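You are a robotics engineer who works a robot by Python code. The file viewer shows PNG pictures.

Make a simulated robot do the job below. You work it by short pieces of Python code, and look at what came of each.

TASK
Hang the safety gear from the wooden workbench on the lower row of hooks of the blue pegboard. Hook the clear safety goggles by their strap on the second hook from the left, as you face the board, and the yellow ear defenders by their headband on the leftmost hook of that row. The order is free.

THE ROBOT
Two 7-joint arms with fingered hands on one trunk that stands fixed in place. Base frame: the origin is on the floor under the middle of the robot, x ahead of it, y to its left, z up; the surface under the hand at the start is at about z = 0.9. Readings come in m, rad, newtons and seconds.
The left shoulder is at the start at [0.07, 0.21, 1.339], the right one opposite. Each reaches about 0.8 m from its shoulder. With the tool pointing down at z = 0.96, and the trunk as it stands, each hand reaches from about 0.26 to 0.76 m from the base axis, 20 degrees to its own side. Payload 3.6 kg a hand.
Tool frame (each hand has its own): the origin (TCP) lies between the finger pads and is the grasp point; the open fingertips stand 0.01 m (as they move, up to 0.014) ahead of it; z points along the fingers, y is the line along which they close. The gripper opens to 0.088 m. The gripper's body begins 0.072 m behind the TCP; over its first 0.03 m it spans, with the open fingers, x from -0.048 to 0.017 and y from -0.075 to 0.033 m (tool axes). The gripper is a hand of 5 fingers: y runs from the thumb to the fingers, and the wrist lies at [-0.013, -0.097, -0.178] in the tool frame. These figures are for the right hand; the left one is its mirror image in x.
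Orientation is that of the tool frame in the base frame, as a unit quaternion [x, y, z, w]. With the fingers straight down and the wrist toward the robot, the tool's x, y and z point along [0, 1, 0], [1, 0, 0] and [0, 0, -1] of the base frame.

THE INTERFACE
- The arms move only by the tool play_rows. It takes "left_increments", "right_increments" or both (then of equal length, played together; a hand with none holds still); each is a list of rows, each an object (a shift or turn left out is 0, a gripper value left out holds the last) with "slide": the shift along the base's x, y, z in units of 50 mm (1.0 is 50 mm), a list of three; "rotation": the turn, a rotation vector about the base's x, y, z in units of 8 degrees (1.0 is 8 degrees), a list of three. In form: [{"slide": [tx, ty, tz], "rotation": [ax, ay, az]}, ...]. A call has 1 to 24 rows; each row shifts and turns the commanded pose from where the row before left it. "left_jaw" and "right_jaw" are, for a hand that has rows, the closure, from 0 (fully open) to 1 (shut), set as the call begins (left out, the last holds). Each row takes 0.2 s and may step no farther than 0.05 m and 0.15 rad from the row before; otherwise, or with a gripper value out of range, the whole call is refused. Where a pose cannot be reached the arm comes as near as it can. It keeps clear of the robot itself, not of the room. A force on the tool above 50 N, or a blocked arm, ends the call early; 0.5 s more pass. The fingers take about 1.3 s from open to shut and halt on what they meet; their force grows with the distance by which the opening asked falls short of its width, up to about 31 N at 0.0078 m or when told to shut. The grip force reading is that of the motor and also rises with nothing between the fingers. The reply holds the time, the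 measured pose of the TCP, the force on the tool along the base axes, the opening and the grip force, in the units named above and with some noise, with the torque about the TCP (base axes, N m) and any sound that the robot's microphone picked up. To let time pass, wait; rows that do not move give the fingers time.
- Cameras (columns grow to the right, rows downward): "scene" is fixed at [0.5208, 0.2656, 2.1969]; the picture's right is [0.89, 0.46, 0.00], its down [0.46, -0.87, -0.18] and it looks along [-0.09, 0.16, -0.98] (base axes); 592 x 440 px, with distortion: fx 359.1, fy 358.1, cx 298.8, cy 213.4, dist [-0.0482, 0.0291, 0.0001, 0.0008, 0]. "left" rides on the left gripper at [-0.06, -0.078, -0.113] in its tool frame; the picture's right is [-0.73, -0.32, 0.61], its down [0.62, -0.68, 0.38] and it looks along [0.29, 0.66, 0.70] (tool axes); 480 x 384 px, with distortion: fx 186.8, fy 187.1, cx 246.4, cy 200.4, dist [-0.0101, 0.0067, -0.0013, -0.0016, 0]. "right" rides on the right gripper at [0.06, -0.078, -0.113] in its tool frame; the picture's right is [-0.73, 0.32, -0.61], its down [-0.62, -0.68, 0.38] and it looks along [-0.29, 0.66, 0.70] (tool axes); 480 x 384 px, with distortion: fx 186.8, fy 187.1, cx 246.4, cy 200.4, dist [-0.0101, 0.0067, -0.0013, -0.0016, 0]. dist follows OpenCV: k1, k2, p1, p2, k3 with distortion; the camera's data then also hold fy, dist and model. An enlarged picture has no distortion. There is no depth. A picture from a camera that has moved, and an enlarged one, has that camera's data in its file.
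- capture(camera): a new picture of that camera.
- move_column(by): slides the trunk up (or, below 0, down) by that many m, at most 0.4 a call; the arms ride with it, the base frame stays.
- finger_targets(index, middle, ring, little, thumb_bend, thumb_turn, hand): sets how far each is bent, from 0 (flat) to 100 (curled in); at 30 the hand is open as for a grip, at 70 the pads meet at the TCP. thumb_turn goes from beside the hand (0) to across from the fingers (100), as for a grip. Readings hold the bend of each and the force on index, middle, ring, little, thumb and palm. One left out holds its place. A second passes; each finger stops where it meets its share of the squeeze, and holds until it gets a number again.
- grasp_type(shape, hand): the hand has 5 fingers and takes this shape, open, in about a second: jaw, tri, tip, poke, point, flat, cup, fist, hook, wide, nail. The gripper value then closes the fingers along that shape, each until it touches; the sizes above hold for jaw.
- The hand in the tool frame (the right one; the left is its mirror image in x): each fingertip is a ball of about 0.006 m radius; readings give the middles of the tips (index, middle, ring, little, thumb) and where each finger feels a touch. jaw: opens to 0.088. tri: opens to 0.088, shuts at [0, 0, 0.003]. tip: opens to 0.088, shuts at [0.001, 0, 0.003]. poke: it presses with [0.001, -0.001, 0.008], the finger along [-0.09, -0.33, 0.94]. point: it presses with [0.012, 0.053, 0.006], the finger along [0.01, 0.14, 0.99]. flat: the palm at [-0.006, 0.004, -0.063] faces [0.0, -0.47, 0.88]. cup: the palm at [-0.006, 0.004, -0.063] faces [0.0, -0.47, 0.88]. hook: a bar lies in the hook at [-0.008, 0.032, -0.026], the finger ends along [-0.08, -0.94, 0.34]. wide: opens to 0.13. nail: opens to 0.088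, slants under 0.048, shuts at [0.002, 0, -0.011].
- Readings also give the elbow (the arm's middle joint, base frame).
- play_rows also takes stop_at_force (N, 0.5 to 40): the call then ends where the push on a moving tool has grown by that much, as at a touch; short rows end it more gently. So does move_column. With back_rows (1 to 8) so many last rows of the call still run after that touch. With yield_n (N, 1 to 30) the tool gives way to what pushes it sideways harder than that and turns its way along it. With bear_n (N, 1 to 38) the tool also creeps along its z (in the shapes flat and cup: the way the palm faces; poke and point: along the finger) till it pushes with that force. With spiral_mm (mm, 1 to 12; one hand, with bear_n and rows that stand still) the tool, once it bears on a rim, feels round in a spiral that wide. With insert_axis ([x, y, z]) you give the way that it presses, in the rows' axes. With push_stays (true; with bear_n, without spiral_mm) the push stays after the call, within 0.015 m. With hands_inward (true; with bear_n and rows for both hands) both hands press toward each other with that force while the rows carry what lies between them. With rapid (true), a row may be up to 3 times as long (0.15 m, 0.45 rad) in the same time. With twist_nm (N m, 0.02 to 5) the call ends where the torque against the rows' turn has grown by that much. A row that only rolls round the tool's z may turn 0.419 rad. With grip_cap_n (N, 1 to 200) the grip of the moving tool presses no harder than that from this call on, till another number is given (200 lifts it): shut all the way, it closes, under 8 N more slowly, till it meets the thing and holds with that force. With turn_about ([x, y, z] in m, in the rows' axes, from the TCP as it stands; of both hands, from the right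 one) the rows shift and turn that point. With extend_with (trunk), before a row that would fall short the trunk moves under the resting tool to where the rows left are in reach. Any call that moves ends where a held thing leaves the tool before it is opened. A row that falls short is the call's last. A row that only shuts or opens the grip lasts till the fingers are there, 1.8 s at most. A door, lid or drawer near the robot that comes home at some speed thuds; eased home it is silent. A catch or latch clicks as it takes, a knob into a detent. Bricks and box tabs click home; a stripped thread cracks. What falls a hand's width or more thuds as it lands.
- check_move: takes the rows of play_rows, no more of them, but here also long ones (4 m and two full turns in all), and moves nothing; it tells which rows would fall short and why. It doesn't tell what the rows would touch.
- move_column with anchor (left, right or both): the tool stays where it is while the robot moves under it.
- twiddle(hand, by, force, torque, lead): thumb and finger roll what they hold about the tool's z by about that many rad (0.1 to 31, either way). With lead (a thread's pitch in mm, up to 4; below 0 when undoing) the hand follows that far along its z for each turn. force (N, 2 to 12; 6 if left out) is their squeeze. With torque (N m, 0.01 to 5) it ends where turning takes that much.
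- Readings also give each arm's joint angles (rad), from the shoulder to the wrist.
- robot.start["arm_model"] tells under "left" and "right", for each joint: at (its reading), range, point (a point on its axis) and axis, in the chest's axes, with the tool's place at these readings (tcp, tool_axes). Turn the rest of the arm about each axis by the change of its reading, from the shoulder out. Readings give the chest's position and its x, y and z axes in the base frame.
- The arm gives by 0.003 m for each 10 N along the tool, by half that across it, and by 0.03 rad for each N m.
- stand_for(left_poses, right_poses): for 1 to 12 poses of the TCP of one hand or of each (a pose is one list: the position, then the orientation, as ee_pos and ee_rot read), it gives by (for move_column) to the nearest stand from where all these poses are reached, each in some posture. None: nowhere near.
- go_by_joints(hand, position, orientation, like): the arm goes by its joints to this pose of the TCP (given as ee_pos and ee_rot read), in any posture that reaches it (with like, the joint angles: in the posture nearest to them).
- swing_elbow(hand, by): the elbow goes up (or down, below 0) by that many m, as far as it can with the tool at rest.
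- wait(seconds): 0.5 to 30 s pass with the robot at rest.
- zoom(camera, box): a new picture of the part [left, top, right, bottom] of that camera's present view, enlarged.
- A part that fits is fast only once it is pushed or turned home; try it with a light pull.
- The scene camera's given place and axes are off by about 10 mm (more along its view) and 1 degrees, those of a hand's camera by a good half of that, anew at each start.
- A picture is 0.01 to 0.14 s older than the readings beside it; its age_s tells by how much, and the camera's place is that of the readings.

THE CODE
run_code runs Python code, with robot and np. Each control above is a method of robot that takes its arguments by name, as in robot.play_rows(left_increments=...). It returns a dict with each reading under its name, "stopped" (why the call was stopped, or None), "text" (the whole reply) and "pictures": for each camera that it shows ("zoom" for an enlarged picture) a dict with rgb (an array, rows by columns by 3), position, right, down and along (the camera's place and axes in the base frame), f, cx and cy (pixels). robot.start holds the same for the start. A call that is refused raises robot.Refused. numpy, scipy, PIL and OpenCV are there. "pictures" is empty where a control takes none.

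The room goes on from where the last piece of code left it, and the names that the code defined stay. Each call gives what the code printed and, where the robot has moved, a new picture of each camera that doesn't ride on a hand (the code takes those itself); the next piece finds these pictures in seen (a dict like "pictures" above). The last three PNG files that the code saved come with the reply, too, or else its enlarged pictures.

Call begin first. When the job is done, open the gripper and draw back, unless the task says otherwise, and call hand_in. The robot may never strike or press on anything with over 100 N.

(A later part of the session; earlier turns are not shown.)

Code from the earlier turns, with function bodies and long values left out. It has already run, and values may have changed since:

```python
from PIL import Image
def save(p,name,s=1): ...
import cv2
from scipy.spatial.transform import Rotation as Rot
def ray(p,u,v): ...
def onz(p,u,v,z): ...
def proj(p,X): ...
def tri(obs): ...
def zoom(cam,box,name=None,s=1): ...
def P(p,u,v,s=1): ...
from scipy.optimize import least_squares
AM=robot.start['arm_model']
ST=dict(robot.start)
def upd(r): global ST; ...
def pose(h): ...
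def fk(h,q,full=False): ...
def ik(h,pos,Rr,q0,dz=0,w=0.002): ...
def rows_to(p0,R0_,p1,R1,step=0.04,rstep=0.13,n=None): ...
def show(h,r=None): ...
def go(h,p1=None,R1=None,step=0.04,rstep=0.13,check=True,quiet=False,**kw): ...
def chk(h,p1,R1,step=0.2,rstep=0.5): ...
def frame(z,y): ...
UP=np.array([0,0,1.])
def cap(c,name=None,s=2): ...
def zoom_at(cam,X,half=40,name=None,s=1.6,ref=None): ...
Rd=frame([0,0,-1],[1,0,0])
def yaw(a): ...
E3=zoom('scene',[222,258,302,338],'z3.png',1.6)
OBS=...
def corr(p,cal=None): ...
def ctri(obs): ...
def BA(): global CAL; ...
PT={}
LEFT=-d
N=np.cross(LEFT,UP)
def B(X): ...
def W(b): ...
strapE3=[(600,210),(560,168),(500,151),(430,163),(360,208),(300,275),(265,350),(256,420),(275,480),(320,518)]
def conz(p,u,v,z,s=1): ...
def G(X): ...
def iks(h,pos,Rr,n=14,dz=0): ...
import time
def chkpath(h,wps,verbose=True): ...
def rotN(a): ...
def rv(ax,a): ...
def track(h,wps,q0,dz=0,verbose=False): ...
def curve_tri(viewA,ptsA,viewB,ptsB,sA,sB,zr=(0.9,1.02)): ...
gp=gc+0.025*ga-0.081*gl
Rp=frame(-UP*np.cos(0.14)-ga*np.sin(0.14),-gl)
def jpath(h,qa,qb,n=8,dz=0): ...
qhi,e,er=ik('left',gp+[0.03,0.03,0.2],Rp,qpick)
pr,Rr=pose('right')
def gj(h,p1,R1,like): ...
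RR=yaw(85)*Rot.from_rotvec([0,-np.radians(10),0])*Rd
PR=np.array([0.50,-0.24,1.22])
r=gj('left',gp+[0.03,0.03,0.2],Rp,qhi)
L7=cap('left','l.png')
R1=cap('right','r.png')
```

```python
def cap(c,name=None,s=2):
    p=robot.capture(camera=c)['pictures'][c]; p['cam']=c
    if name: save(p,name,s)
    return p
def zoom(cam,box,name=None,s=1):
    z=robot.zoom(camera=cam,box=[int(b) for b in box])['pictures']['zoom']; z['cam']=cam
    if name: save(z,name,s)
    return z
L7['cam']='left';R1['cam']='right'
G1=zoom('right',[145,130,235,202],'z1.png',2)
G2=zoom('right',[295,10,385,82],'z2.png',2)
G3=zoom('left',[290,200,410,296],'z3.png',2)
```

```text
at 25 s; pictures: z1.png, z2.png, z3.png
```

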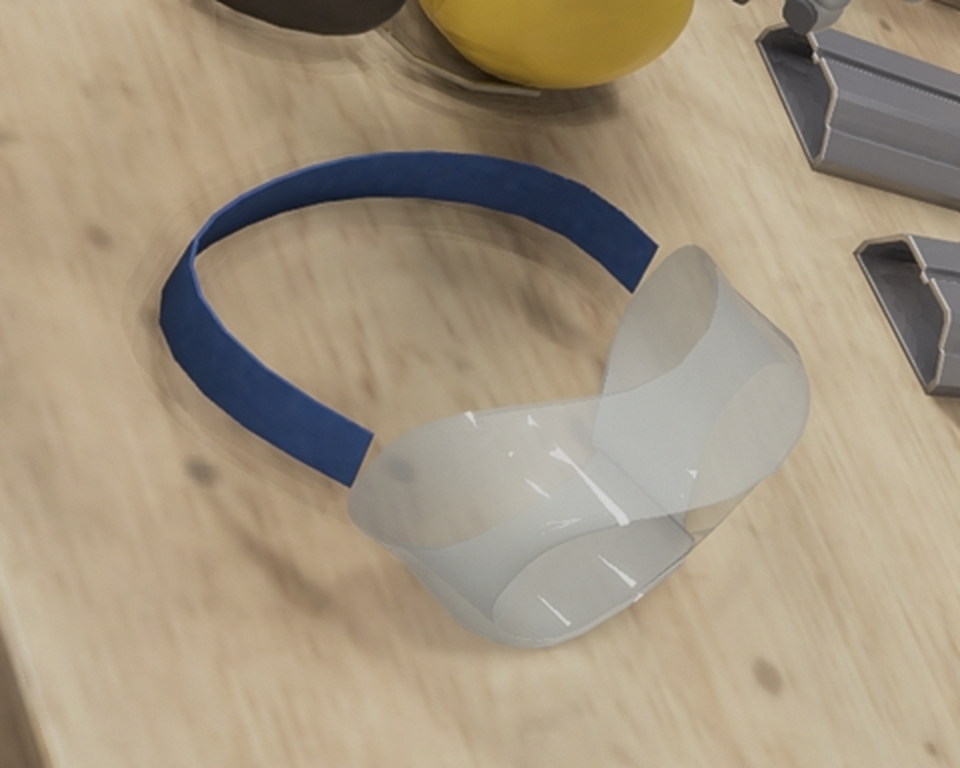

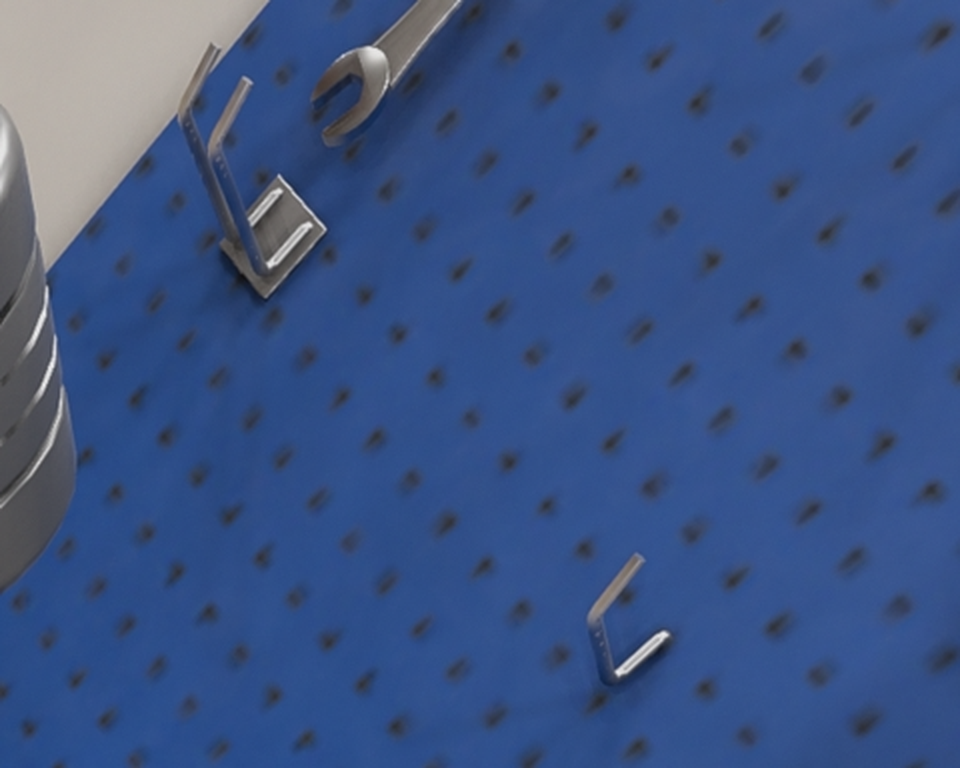

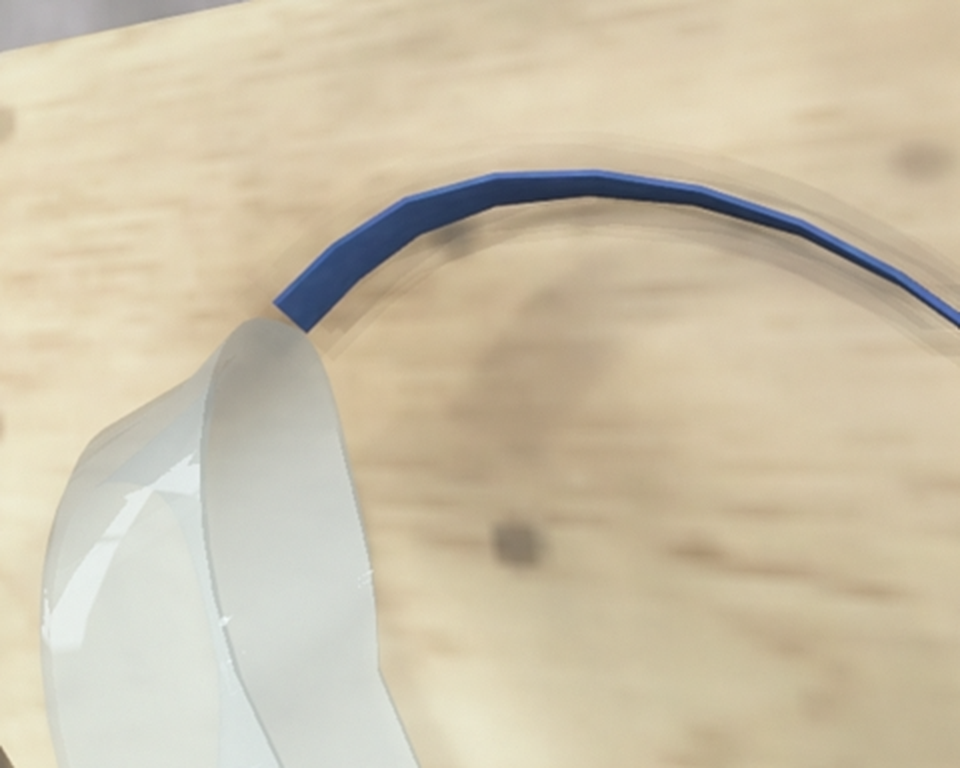

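```python
OBS['sRt']+=[P(G1,373,434,2),P(G3,275,301,2)]; OBS['sRb']+=[P(G1,350,487,2),P(G3,305,332,2)]
OBS['sLt']+=[P(G1,658,247,2)]; OBS['sLb']+=[P(G1,633,292,2)]
OBS['k1']+=[P(G1,400,469,2),P(G3,517,544,2)]; OBS['k2']+=[P(G1,98,236,2),P(G3,922,159,2)]; OBS['k5']+=[P(G1,768,676,2)]
OBS['h1r_tip']+=[P(G2,247,80,2)]; OBS['h1l_tip']+=[P(G2,214,47,2)]; OBS['h1r_bend']+=[P(G2,215,150,2)]; OBS['h1r_root']+=[P(G2,264,271,2)]
OBS['pl_tr']+=[P(G2,327,229,2)];OBS['pl_tl']+=[P(G2,279,175,2)];OBS['pl_br']+=[P(G2,265,298,2)]
OBS['h2_tip']+=[P(G2,639,557,2)];OBS['h2_bend']+=[P(G2,595,619,2)];OBS['h2_root']+=[P(G2,612,680,2)];OBS['h2_roottop']+=[P(G2,665,636,2)]
BA()
for k,o in OBS.items():
    PT[k],e=ctri(o)
    if k[0] in 'hsk': print(k,PT[k],B(PT[k]),e)
ga=PT['sLt']-PT['sRt']+PT['sLb']-PT['sRb']; ga[2]=0; gl=ga/np.linalg.norm(ga); ga=np.cross(UP,gl); gc=(PT['sLt']+PT['sRt'])/2
topG1=[(373,434),(320,402),(268,369),(225,332),(200,290),(191,255),(205,225),(240,195),(300,170),(370,155),(430,152),(500,160),(560,178),(610,208),(658,247)]
botG1=[(350,487),(290,455),(230,416),(180,368),(161,325)]
topG3=[(333,245),(403,200),(495,176),(595,172),(700,189),(805,225),(900,275)]
botG3=[(352,283),(418,236),(503,206),(598,197)]
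for a,b in zip(topG3,curve_tri(G3,topG3,G1,topG1[:9],2,2)): print('top',a,G(b[0]),b[1])
for a,b in zip(botG3,curve_tri(G3,botG3,G1,botG1,2,2,(0.89,1))): print('bot',a,G(b[0]),b[1])
for a,b in zip(strapE3,curve_tri(E3,strapE3,G1,topG1,1.6,2)): print('topE3',a,G(b[0]),b[1])
```

```text
{'scene': array([-0.0028, -0.0046,  0.0041, -0.0046, -0.0041, -0.0218]), 'left': array([-0.0021,  0.002 ,  0.0029, -0.0085,  0.0025,  0.0044]), 'right': array([-0.0068,  0.0026, -0.0032,  0.0034, -0.0008, -0.0038])} 22.284114875538094
h1r_tip [0.4857 0.7061 1.4372] [0.8426 0.1565 1.4372] [0.0005, 0.0004, 0.0002, 0.0003]
h1l_tip [0.4702 0.7215 1.4369] [0.8425 0.1784 1.4369] [0.0009, 0.0004, 0.0007]
h1r_bend [0.4921 0.7125 1.4194] [0.8516 0.1566 1.4194] [0.0005, 0.0005, 0.0011, 0.001]
h1r_root [0.5406 0.7611 1.416 ] [0.9204 0.1566 1.416 ] [0.0005, 0.0002, 0.0011, 0.0007, 0.0005]
h2_tip [0.6739 0.5518 1.4355] [ 0.8668 -0.0856  1.4355] [0.0003, 0.0004, 0.0002]
h2_bend [0.6811 0.5583 1.4174] [ 0.8764 -0.0861  1.4174] [0.0005, 0.0009, 0.0013, 0.0002, 0.0004]
h2_roottop [0.7137 0.5912 1.4347] [ 0.9227 -0.0859  1.4347] [0.0005, 0.001, 0.0016, 0.0005, 0.0006]
h2_root [0.7116 0.5892 1.4159] [ 0.9199 -0.0859  1.4159] [0.0005, 0.0011, 0.0008, 0.0004, 0.0001]
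h3_tip [0.8169 0.3735 1.4365] [ 0.842  -0.3128  1.4365] [0.0003, 0.001, 0.0009]
sRt [0.4265 0.0683 0.9446] [ 0.3501 -0.253   0.9446] [0.0018, 0.001, 0.0034, 0.0002, 0.0022]
sRb [0.4293 0.068  0.9255] [ 0.3519 -0.2552  0.9255] [0.0007, 0.0014, 0.0007, 0.0016]
sLt [0.4597 0.2174 0.944 ] [ 0.4789 -0.171   0.944 ] [0.0017, 0.0003, 0.0019, 0.001]
sLb [0.4623 0.2168 0.9256] [ 0.4804 -0.1732  0.9256] [0.0009, 0.0006, 0.0005]
k1 [0.4375 0.113  0.8992] [ 0.3894 -0.2291  0.8992] [0.0006, 0.0014, 0.0006, 0.0005, 0.0018]
k2 [0.3401 0.1175 0.9   ] [ 0.3237 -0.1571  0.9   ] [0.0003, 0.0012, 0.0004, 0.0005, 0.0016]
k3 [ 0.5062 -0.0446  0.8958] [ 0.3268 -0.3892  0.8958] [0.0002, 0.0002]
k4 [0.2484 0.1979 0.8991] [ 0.3156 -0.0354  0.8991] [0.0003, 0.0007, 0.0006]
k5 [0.5628 0.1343 0.9004] [ 0.4932 -0.3026  0.9004] [0.0006, 0.0008, 0.0004]
shelfR [0.9216 0.2543 1.22  ] [ 0.8319 -0.4712  1.22  ] [0.001, 0.001]
top (333, 245) [ 0.0169 -0.0791  0.942 ] 0.0
top (403, 200) [ 0.0315 -0.0794  0.9384] 0.0
top (495, 176) [ 0.046  -0.0747  0.9336] 0.0001
top (595, 172) [ 0.0586 -0.0662  0.9301] 0.0001
top (700, 189) [ 0.0687 -0.0551  0.9264] 0.0
top (805, 225) [ 0.0753 -0.0423  0.9222] 0.0006
top (900, 275) [ 0.0797 -0.0307  0.9122] 0.0006
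bot (352, 283) [ 0.0111 -0.0785  0.9219] 0.0
bot (418, 236) [ 0.0263 -0.0796  0.9184] 0.0
bot (503, 206) [ 0.0414 -0.0762  0.9137] 0.0001
bot (598, 197) [ 0.0548 -0.0691  0.9087] 0.0
topE3 (600, 210) [0.0071 0.0786 0.9429] 0.0001
topE3 (560, 168) [0.0302 0.0799 0.9373] 0.0003
topE3 (500, 151) [0.0526 0.0688 0.9304] 0.0001
topE3 (430, 163) [0.0711 0.0464 0.9221] 0.0002
topE3 (360, 208) [0.0804 0.0147 0.9177] 0.0001
topE3 (300, 275) [ 0.082  -0.0224  0.9001] 0.0
topE3 (265, 350) [ 0.0705 -0.05    0.9214] 0.0001
topE3 (256, 420) [ 0.054  -0.0702  0.932 ] 0.0
topE3 (275, 480) [ 0.0325 -0.0805  0.9392] 0.0001
topE3 (320, 518) [ 0.0098 -0.0786  0.9438] 0.0001
at 25 s; pictures: none, as the robot has not moved
```

```python
def fkl(q):
    return fk('left',q,True)
def trajopt(qa,qb,objpts,com,n=9,wt=0.3,zmin=1.02,nmax=0.80):
    rg=np.array(AM['left']['range']); qa=np.array(qa);qb=np.array(qb)
    x0=np.array([qa+(qb-qa)*t for t in np.linspace(0,1,n+2)[1:-1]])
    P0=fkl(qa);P1=fkl(qb)
    def f(x):
        Q=np.vstack([qa,x.reshape(-1,7),qb]); res=[0.3*np.diff(Q,axis=0).ravel(),0.5*np.diff(Q,2,axis=0).ravel()]
        F=[P0]+[fkl(q) for q in Q[1:-1]]+[P1]
        pos=np.array([a[0] for a in F]); res.append(3*np.diff(pos,axis=0).ravel())
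        for q,(p_,R_,pts) in zip(Q[1:-1],F[1:-1]):
            m=np.minimum(q-rg[:,0],rg[:,1]-q); res.append(3*np.maximum(0,0.25-m))
            Wp=p_+objpts@R_.T
            res.append(30*np.maximum(0,zmin-Wp[:,2])); res.append(30*np.maximum(0,Wp@N-nmax)); res.append(30*np.maximum(0,0.28-Wp[:,0]))
            c=R_@com; c=c/np.linalg.norm(c); res.append(wt*(c+UP))
            res.append([20*max(0,1.08-pts[3][2])])
        return np.concatenate(res)
    s=least_squares(f,x0.ravel(),max_nfev=25)
    Q=np.vstack([qa,s.x.reshape(-1,7),qb])
    for q in Q:
        p_,R_,pts=fkl(q); print(q.round(2),'B',B(p_).round(3),'z',R_[:,2].round(2),'y',R_[:,1].round(2),'g',(-R_[2]).round(2),'elb',pts[3].round(2))
    return Q
gp=gc+0.028*ga-0.0795*gl; gp[2]=0.928
th=np.radians(12); Rp=frame(-UP*np.cos(th)-ga*np.sin(th),-gl)
qlift,e,er=ik('left',gp+[0,0,0.13],Rp,np.array(ST['left_joint angles'])); print(qlift,e,er)
Rgf=rv(LEFT,8)*frame(N,LEFT); print(Rgf.apply([0,0,1]))
gfin=W([0.89,-0.0065,1.368])
qpre,e,er=ik('left',gfin-0.10*N+0.045*UP,Rgf,np.array([1.19,-0.22,0.83,1.54,-1.75,-0.7,2.1])); print(qpre,e,er)
objG=np.array([[-0.055,-0.08,0],[0.03,-0.16,0],[0.1,-0.08,0.04],[0.1,-0.08,-0.04],[0.07,0,0.04],[0.07,-0.16,0.04],[0,0.05,0]])
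t0=time.time(); QG=trajopt(qlift,qpre,objG,np.array([0.06,-0.08,0]),nmax=0.82); print(time.time()-t0)
```

```text
[ 1.3253  0.9138 -1.6552  2.1275 -1.6008  0.7748  2.403 ] 1.0841262749218699e-05 0.00010852639273569523
[ 0.7008  0.6997 -0.1392]
[ 1.2805 -0.2569  0.8764  1.5589 -1.719  -0.7702  1.8978] 4.60842858876752e-06 5.3704668034180626e-05
[ 1.33  0.91 -1.66  2.13 -1.6   0.77  2.4 ] B [ 0.332 -0.231  1.058] z [ 0.2  -0.05 -0.98] y [-0.22 -0.98  0.  ] g [-0.21 -0.    0.98] elb [0.28 0.43 1.29]
[ 1.    1.11 -1.25  2.12 -1.35  0.36  2.61] B [ 0.377 -0.267  1.142] z [ 0.19 -0.5  -0.84] y [ 0.36 -0.76  0.54] g [ 0.04 -0.54  0.84] elb [0.21 0.47 1.26]
[ 0.65  1.15 -0.94  2.11 -1.19 -0.02  2.74] B [ 0.432 -0.276  1.186] z [ 0.35 -0.74 -0.57] y [ 0.64 -0.26  0.72] g [ 0.38 -0.72  0.57] elb [0.18 0.48 1.23]
[ 0.39  1.07 -0.68  2.11 -1.14 -0.3   2.75] B [ 0.49  -0.27   1.221] z [ 0.59 -0.74 -0.32] y [0.61 0.15 0.78] g [ 0.54 -0.78  0.32] elb [0.16 0.47 1.2 ]
[ 0.24  0.93 -0.46  2.08 -1.17 -0.49  2.67] B [ 0.547 -0.248  1.252] z [ 0.81 -0.58 -0.13] y [0.42 0.41 0.81] g [ 0.58 -0.81  0.13] elb [0.14 0.45 1.16]
[ 0.18  0.75 -0.28  2.03 -1.25 -0.6   2.53] B [ 0.601 -0.216  1.281] z [ 0.95 -0.32  0.02] y [0.17 0.54 0.83] g [ 0.56 -0.83 -0.02] elb [0.14 0.41 1.12]
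[ 0.22  0.55 -0.13  1.95 -1.36 -0.66  2.35] B [ 0.653 -0.178  1.309] z [ 0.99 -0.01  0.11] y [-0.09  0.55  0.83] g [ 0.55 -0.83 -0.11] elb [0.16 0.37 1.09]
[ 0.35  0.34  0.03  1.85 -1.49 -0.67  2.16] B [ 0.7   -0.137  1.338] z [0.94 0.31 0.15] y [-0.3   0.51  0.81] g [ 0.57 -0.81 -0.15] elb [0.2  0.31 1.08]
[ 0.54  0.12  0.23  1.74 -1.62 -0.68  2.01] B [ 0.74  -0.093  1.365] z [0.82 0.56 0.11] y [-0.46  0.52  0.72] g [ 0.68 -0.72 -0.11] elb [0.25 0.25 1.1 ]
[ 0.85 -0.1   0.5   1.63 -1.7  -0.71  1.91] B [ 0.772 -0.046  1.392] z [ 0.71  0.7  -0.01] y [-0.61  0.62  0.49] g [ 0.87 -0.49  0.01] elb [0.32 0.19 1.16]
[ 1.28 -0.26  0.88  1.56 -1.72 -0.77  1.9 ] B [ 0.79  -0.007  1.413] z [ 0.7   0.7  -0.14] y [-0.71  0.71  0.  ] g [ 0.99 -0.    0.14] elb [0.37 0.15 1.27]
4.394670486450195
at 25 s; pictures: none, as the robot has not moved
```

```python
Rp=yaw(4)*frame(-UP*np.cos(th)-ga*np.sin(th),-gl)
print(Rp.apply([1,0,0])@gl, Rp.apply([1,0,0])@ga)
zt=Rp.apply([0,0,1])
r=chk('left',gp-0.04*zt,Rp,0.05)
go('left',gp-0.10*zt,Rp,left_jaw=0.55)
go('left',gp-0.04*zt,Rp,step=0.015,stop_at_force=8)
print(ST['left_fingertips'])
def draw(p,pts,name,s=2,cols=None):
    im=np.array(Image.fromarray(p['rgb']).resize((int(p['rgb'].shape[1]*s),int(p['rgb'].shape[0]*s)),Image.LANCZOS))
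    for i,uv in enumerate(proj(corr(p),pts)):
        u,v=(uv+0.5)*s-0.5
        if abs(u)<5000 and abs(v)<5000: cv2.drawMarker(im,(int(round(u)),int(round(v))),(cols[i] if cols else (255,0,0)),cv2.MARKER_CROSS,9,1)
    Image.fromarray(im).save(name)
def tips(h):
    p_,R_=pose(h); return p_+R_.apply(np.array(ST[h+'_fingertips']))
L8=cap('left'); 
draw(L8,np.vstack([tips('left'),gp,PT['sRt'],PT['sRb']]),'l.png')
Rz=zoom_at('right',gp+[0,0,0.02],40); draw(Rz,np.vstack([tips('left'),gp,PT['sRt'],PT['sRb']]),'r.png')
```

```text
0.06823212742846688 -0.9757648823399446
every row is in reach
left fingertips at the last pose, as now bent (base frame): [[0.379, 0.024, 0.963], [0.392, 0.021, 0.965], [0.405, 0.019, 0.971], [0.415, 0.02, 0.99], [0.398, 0.121, 0.965]]
left t 25.7 stopped None pos [0.3783, 0.0722, 1.0268] rot [0.992, -0.073, 0.103, 0.008] F [0.4, -0.1, 0.0] T [-0.01, 0.01, 0.01] gap 0.037 grip 0.0 ff [0.1, 0.1, 0.0, 0.1, 0.0, 0.0] q [1.262, 0.93, -1.716, 2.185, -1.822, 0.7, 2.592] elbow [0.2653, 0.4396, 1.2731]
left t 28.7 stopped None pos [0.3893, 0.0734, 0.9654] rot [0.992, -0.073, 0.103, 0.008] F [0.2, 0.4, -0.6] T [-0.01, 0.02, 0.02] gap 0.0383 grip 0.1 ff [0.0, 0.0, 0.2, 0.0, 0.0, 0.0] q [1.164, 0.866, -1.772, 2.023, -1.848, 0.59, 2.487] elbow [0.2693, 0.4269, 1.2497]
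[[-0.005, 0.025, 0.0042], [0.0086, 0.026, 0.0033], [0.0231, 0.0257, 0.0001], [0.0364, 0.0279, -0.0104], [0.0, -0.0262, 0.0039]]
at 29 s; pictures: scene, l.png, r.png
```

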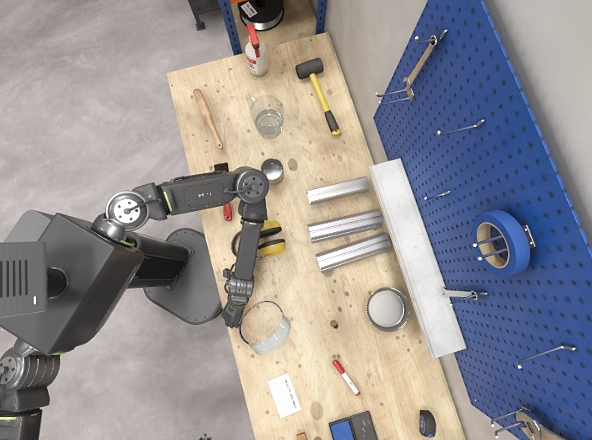

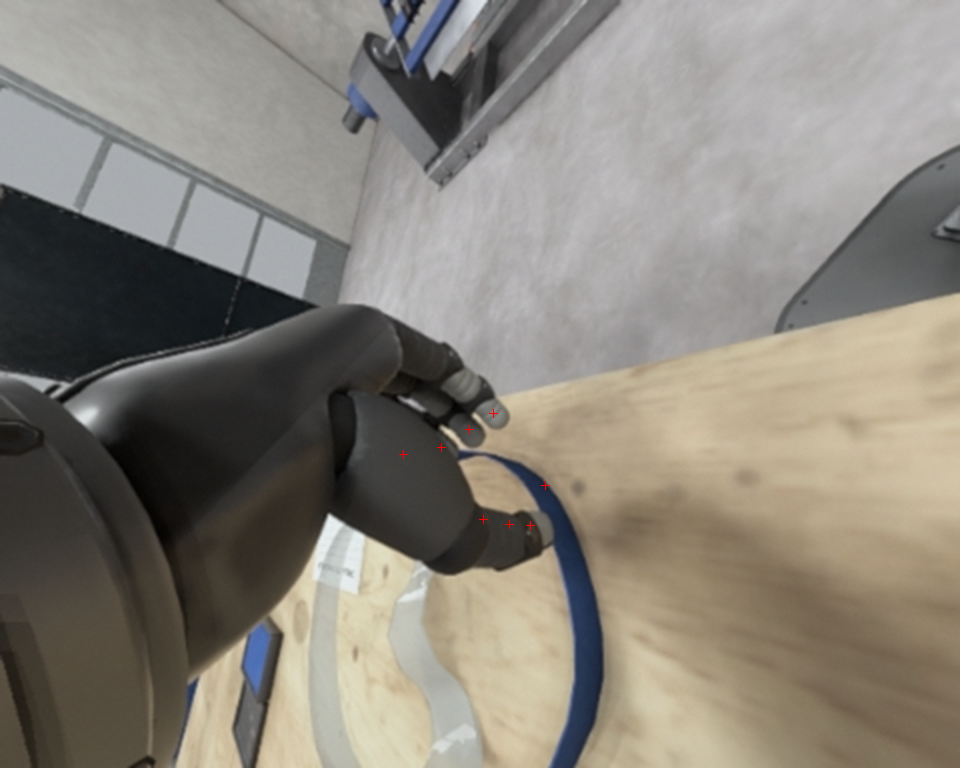

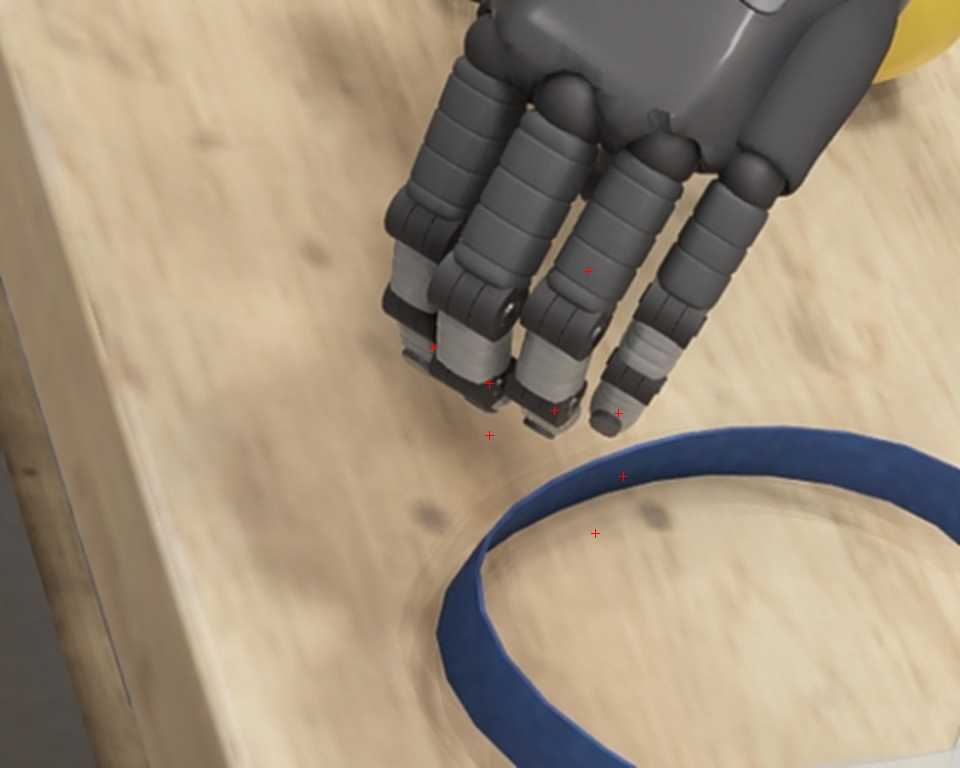

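```python
print(ST['text'])
go('left',gp-0.04*zt+[0,0.04,0.13],Rp,step=0.02)
S1=cap('scene')
E4=zoom('scene',[225,290,305,370],'z1.png',1.6)
L9=cap('left','l.png'); R2=cap('right','r.png')
```

```text
clock: 28.7
left_ee_pos: [0.3893, 0.0734, 0.9654]
left_ee_rot: [0.992, -0.073, 0.103, 0.008]
left_contact_force: [0.2, 0.4, -0.6]
left_torque: [-0.01, 0.02, 0.02]
left_finger_gap: 0.0383
left_grasp_force: 0.1
left_shape: jaw
left_bend: [52.0, 52.0, 52.0, 52.0, 53.0, 100.0]
left_finger forces: [0.0, 0.0, 0.2, 0.0, 0.0, 0.0]
left_fingertips: [[-0.005, 0.025, 0.0042], [0.0086, 0.026, 0.0033], [0.0231, 0.0257, 0.0001], [0.0364, 0.0279, -0.0104], [0.0, -0.0262, 0.0039]]
left_joint angles: [1.164, 0.866, -1.772, 2.023, -1.848, 0.59, 2.487]
left_elbow: [0.2693, 0.4269, 1.2497]
right_ee_pos: [0.4995, -0.2388, 1.219]
right_ee_rot: [0.044, 0.995, 0.089, 0.003]
right_contact_force: [0.0, 0.5, -0.7]
right_torque: [-0.05, 0.03, -0.01]
right_finger_gap: 0.0877
right_grasp_force: 0.1
right_shape: jaw
right_bend: [30.0, 30.0, 30.0, 30.0, 30.0, 97.0]
right_finger forces: [0.1, 0.0, 0.0, 0.1, 0.1, 0.0]
right_fingertips: [[0.0047, 0.0484, 0.0019], [-0.0102, 0.0497, 0.0031], [-0.0227, 0.0501, 0.0001], [-0.0362, 0.0482, -0.0151], [0.0003, -0.0496, 0.0013]]
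right_joint angles: [1.881, 1.114, -1.876, 1.606, 2.456, -1.15, -1.192]
right_elbow: [0.2248, -0.4766, 1.3815]
left joints allow a turn about the tool's z of: [3.84, -0.349]
trunk travel left (down, up): [-0.875, 0.065]
chest position: [0.0032, -0.0006, 1.3412]
chest axes: [[1.0, 0.0, -0.0027], [0.0, 1.0, 0.0005], [0.0027, -0.0005, 1.0]]
left t 30.6 stopped None pos [0.3905, 0.1137, 1.0967] rot [0.992, -0.076, 0.105, 0.009] F [-0.2, 0.4, -0.2] T [0.0, 0.01, -0.01] gap 0.0383 grip 0.1 ff [0.0, 0.0, 0.0, 0.0, 0.0, 0.0] q [1.403, 1.08, -1.623, 2.231, -1.51, 0.822, 2.398] elbow [0.2384, 0.4702, 1.312]
at 31 s; pictures: scene, z1.png, l.png, r.png
```

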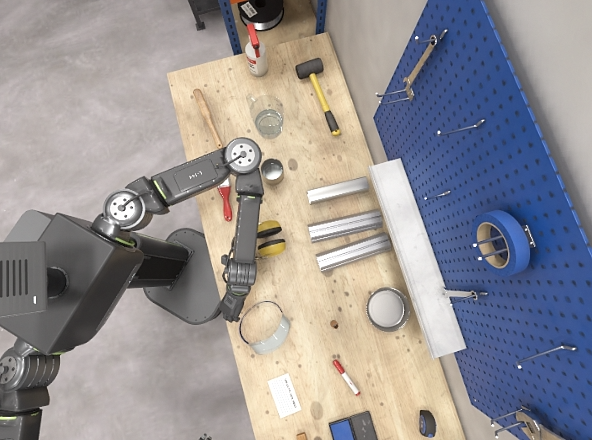

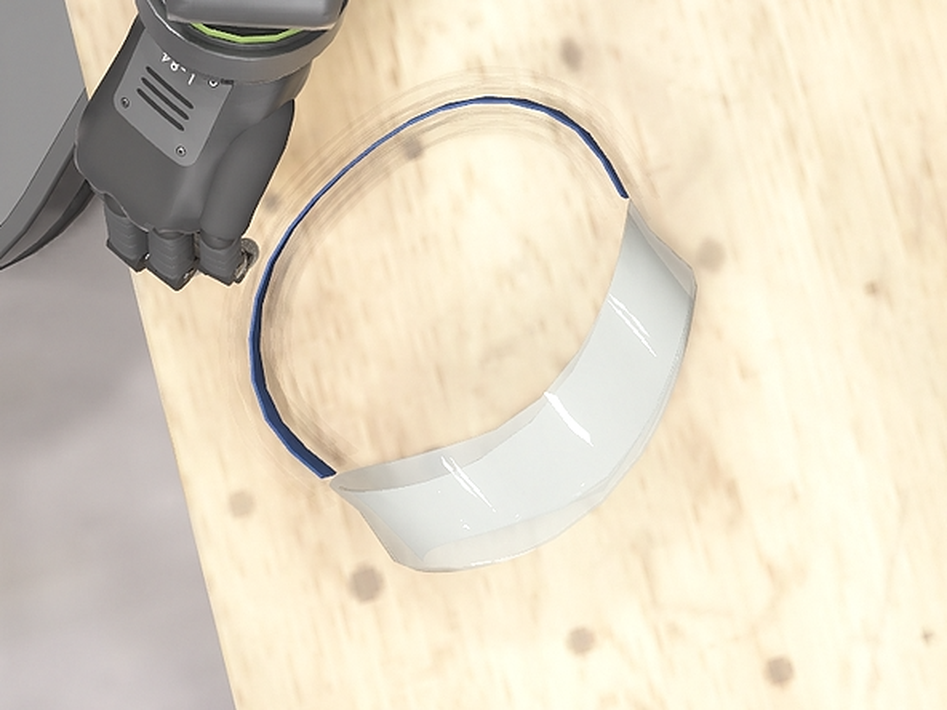

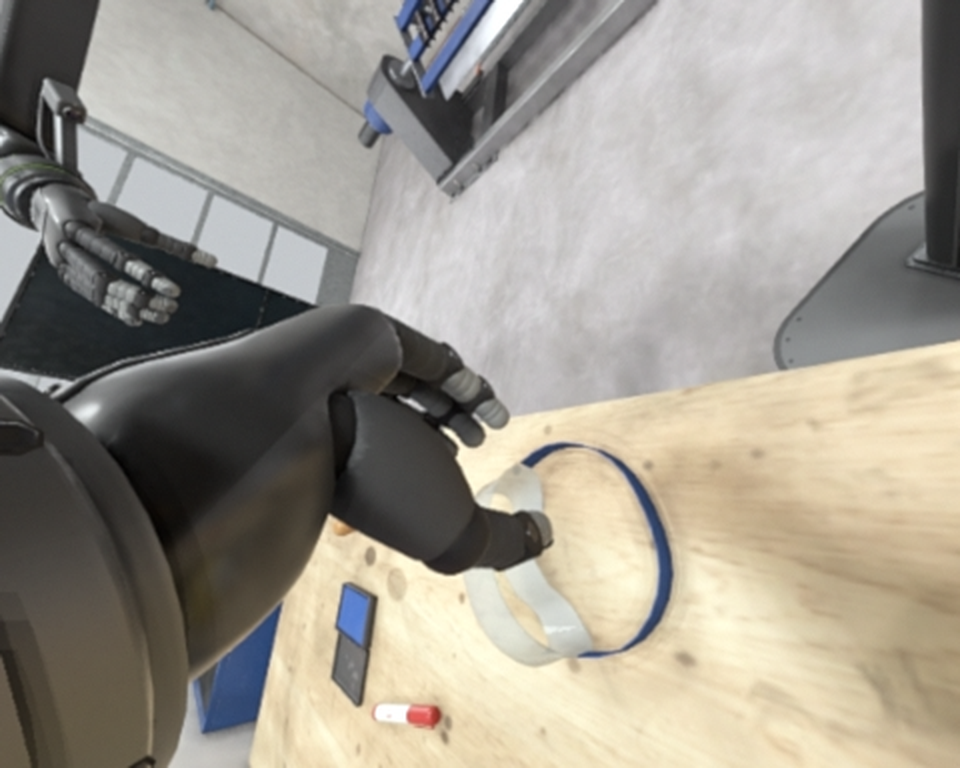

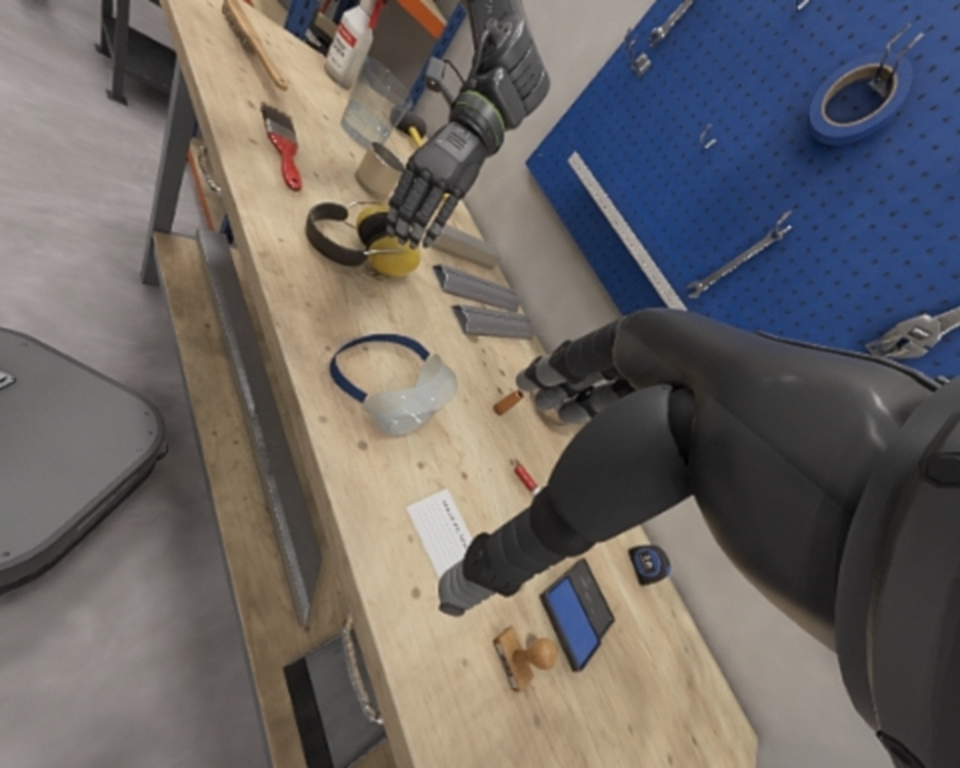

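```python
G4=zoom('right',[150,155,240,227],'z1.png',2)
G5=zoom('left',[215,210,365,340],'z2.png',2)
```

```text
at 31 s; pictures: z1.png, z2.png
```

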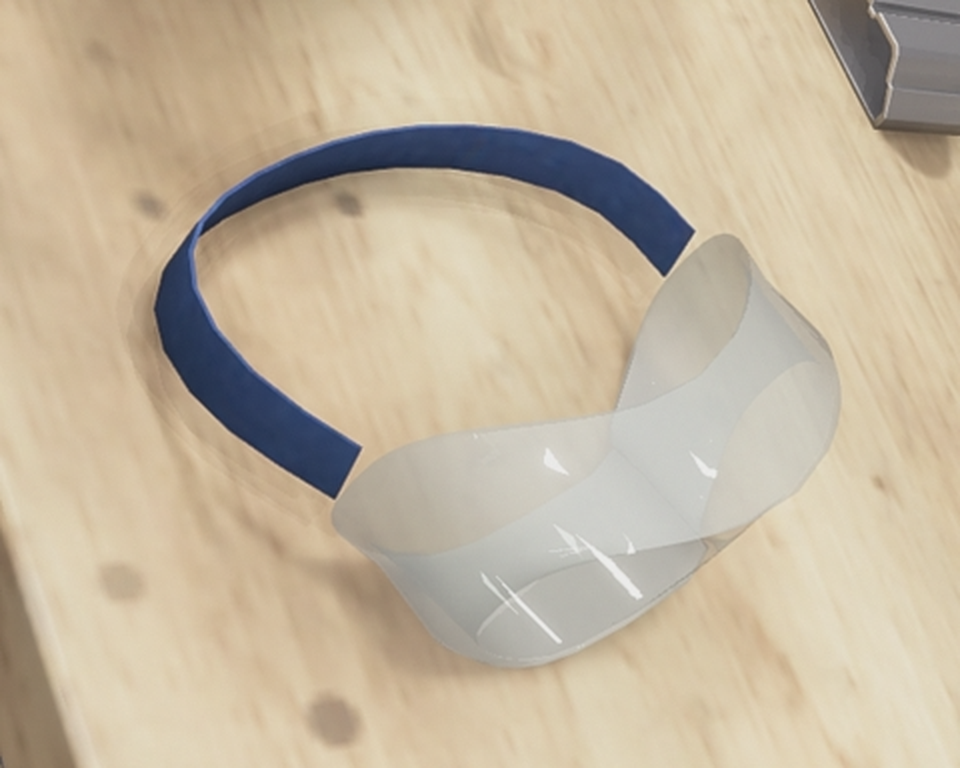

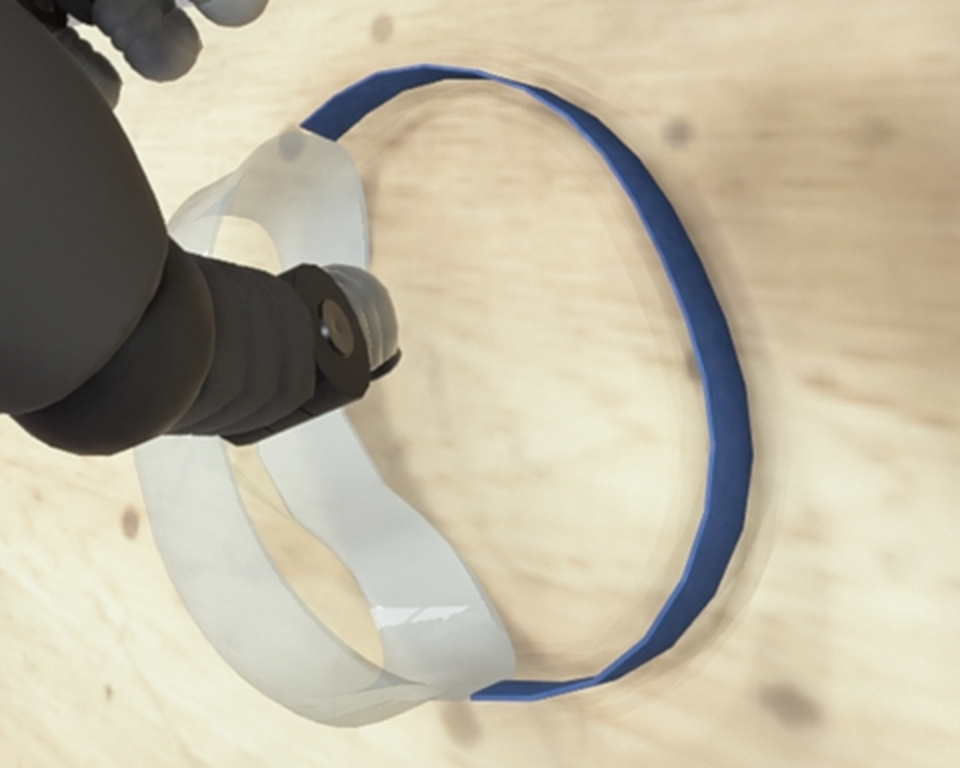

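```python
sR,e=ctri([P(G4,361,447,2),P(G5,301,125,2),P(E4,333,474,1.6)]);print(sR,e)
sL,e=ctri([P(G4,694,232,2),P(G5,471,697,2),P(E4,626,196,1.6)]);print(sL,e)
print(ctri([P(G4,335,498,2),P(G5,335,141,2)]))
d=sL-sR; print(np.linalg.norm(d)); d[2]=0; gl=d/np.linalg.norm(d); ga=np.cross(UP,gl); gc=(sL+sR)/2; print(gl,ga,gc)
for uv in [(300,410),(245,365),(210,315)]: print(G(conz(G4,*uv,0.938,2)))
gp=gc+0.028*ga-0.0795*gl; gp[2]=0.928
Rp=yaw(4)*frame(-UP*np.cos(th)-ga*np.sin(th),-gl); zt=Rp.apply([0,0,1])
print(gp)
chkpath('left',[(gp-0.1*zt,Rp),(gp,Rp)])
```

```text
[ 0.4726 -0.0017  0.9445] [0.0012, 0.001, 0.0016]
[0.521  0.1428 0.9449] [0.0006, 0.0004, 0.0003]
(array([ 0.4756, -0.0029,  0.9256]), [0.0009, 0.0009])
0.15237858692601997
[0.3178 0.9481 0.    ] [-0.9481  0.3178  0.    ] [0.4968 0.0706 0.9447]
[ 0.0173 -0.0774  0.938 ]
[ 0.0331 -0.0805  0.938 ]
[ 0.0475 -0.078   0.938 ]
[0.445  0.0041 0.928 ]
[1, 2] every row is in reach
at 31 s; pictures: scene
```

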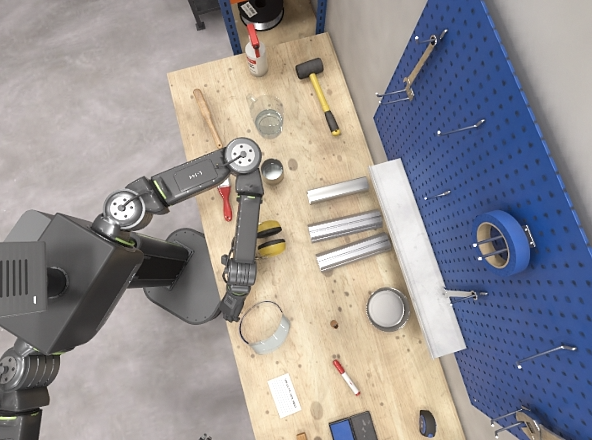

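```python
go('left',gp-0.11*zt,Rp,step=0.03,quiet=True)
go('left',gp-0.04*zt,Rp,step=0.015,stop_at_force=8)
L8=cap('left'); 
draw(L8,np.vstack([tips('left'),gp,sR]),'l.png')
Rz=zoom_at('right',gp+[0,0,0.02],40); draw(Rz,np.vstack([tips('left'),gp,sR]),'r.png')
```

```text
left t 35.5 stopped None pos [0.4373, 0.0078, 0.9704] rot [0.987, -0.122, 0.101, 0.014] F [0.6, -0.2, 0.0] T [0.01, 0.02, 0.04] gap 0.0383 grip 0.0 ff [0.1, 0.1, 0.0, 0.1, 0.0, 0.0] q [1.218, 0.604, -1.735, 1.766, -1.618, 0.654, 2.3] elbow [0.3204, 0.3605, 1.2408]
at 35 s; pictures: scene, l.png, r.png
```

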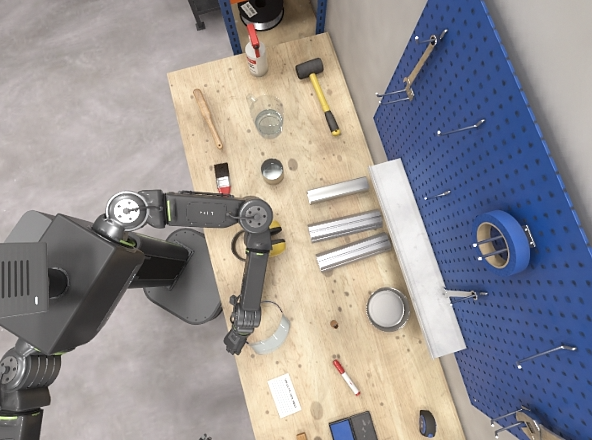

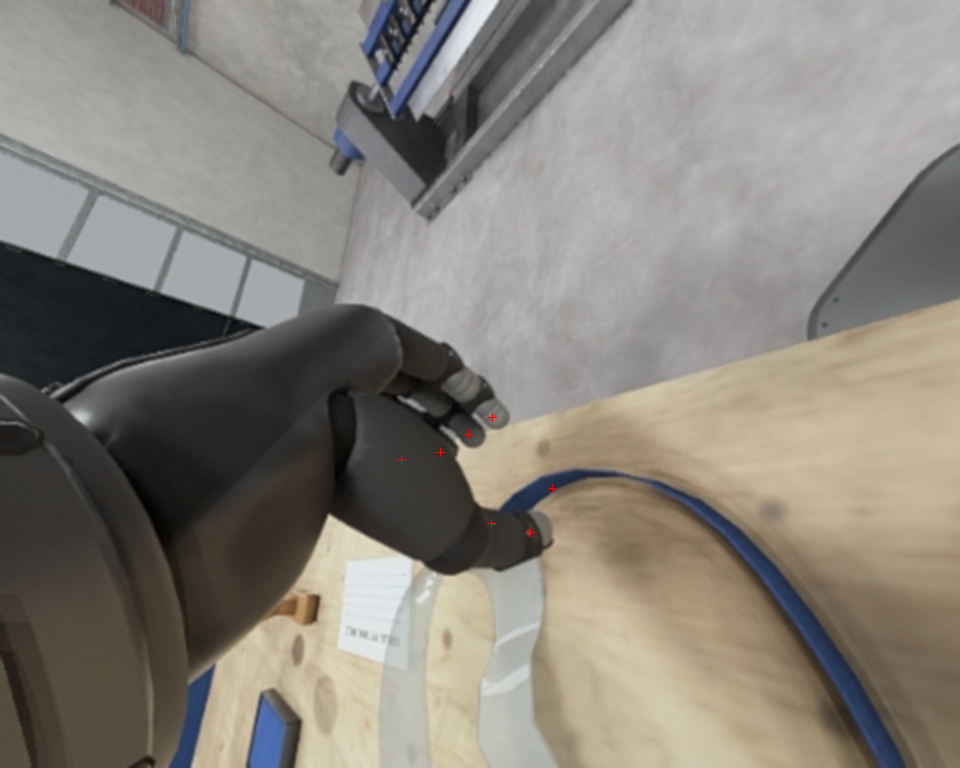

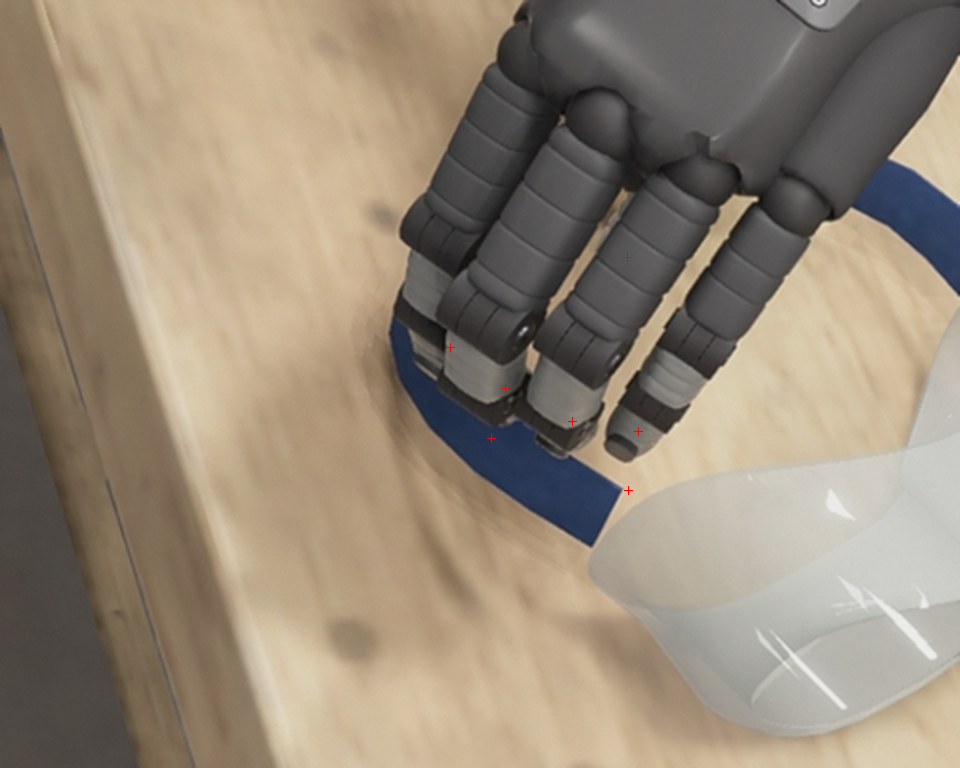

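```python
gp[2]=0.930
go('left',gp,Rp,step=0.008,stop_at_force=4)
def still(h,n=3,**kw):
    return upd(robot.play_rows(**{h+'_increments':[{} for _ in range(n)]},**kw))
def meanpose(h,n=3):
    ps=[];qs=[]
    for i in range(n):
        upd(robot.wait(seconds=0.5)); ps.append(ST[h+'_ee_pos']); qs.append(ST[h+'_ee_rot'])
    return np.mean(ps,0),Rot.from_quat(qs).mean()
print(meanpose('left')[0],gp); show('left')
L8=cap('left'); 
draw(L8,np.vstack([tips('left'),gp,sR]),'l.png')
Rz=zoom_at('right',gp+[0,0,0.02],40); draw(Rz,np.vstack([tips('left'),gp,sR]),'r.png')
```

```text
left t 37.6 stopped None pos [0.4448, 0.0042, 0.93] rot [0.986, -0.128, 0.106, 0.015] F [-1.2, 0.0, 0.4] T [-0.02, 0.02, 0.01] gap 0.0383 grip 0.1 ff [0.1, 0.0, 0.0, 0.1, 0.0, 0.0] q [1.138, 0.552, -1.74, 1.641, -1.599, 0.609, 2.185] elbow [0.3224, 0.3486, 1.2177]
[0.4446 0.0041 0.9299] [0.445  0.0041 0.93  ]
left t 39.2 stopped None pos [0.4446, 0.0041, 0.9299] rot [0.986, -0.128, 0.106, 0.015] F [-0.2, -0.4, 0.2] T [0.0, 0.0, -0.02] gap 0.0383 grip 0.0 ff [0.1, 0.0, 0.1, 0.1, 0.0, 0.0] q [1.138, 0.552, -1.74, 1.641, -1.599, 0.609, 2.187] elbow [0.3224, 0.3486, 1.2177]
at 39 s; pictures: scene, l.png, r.png
```

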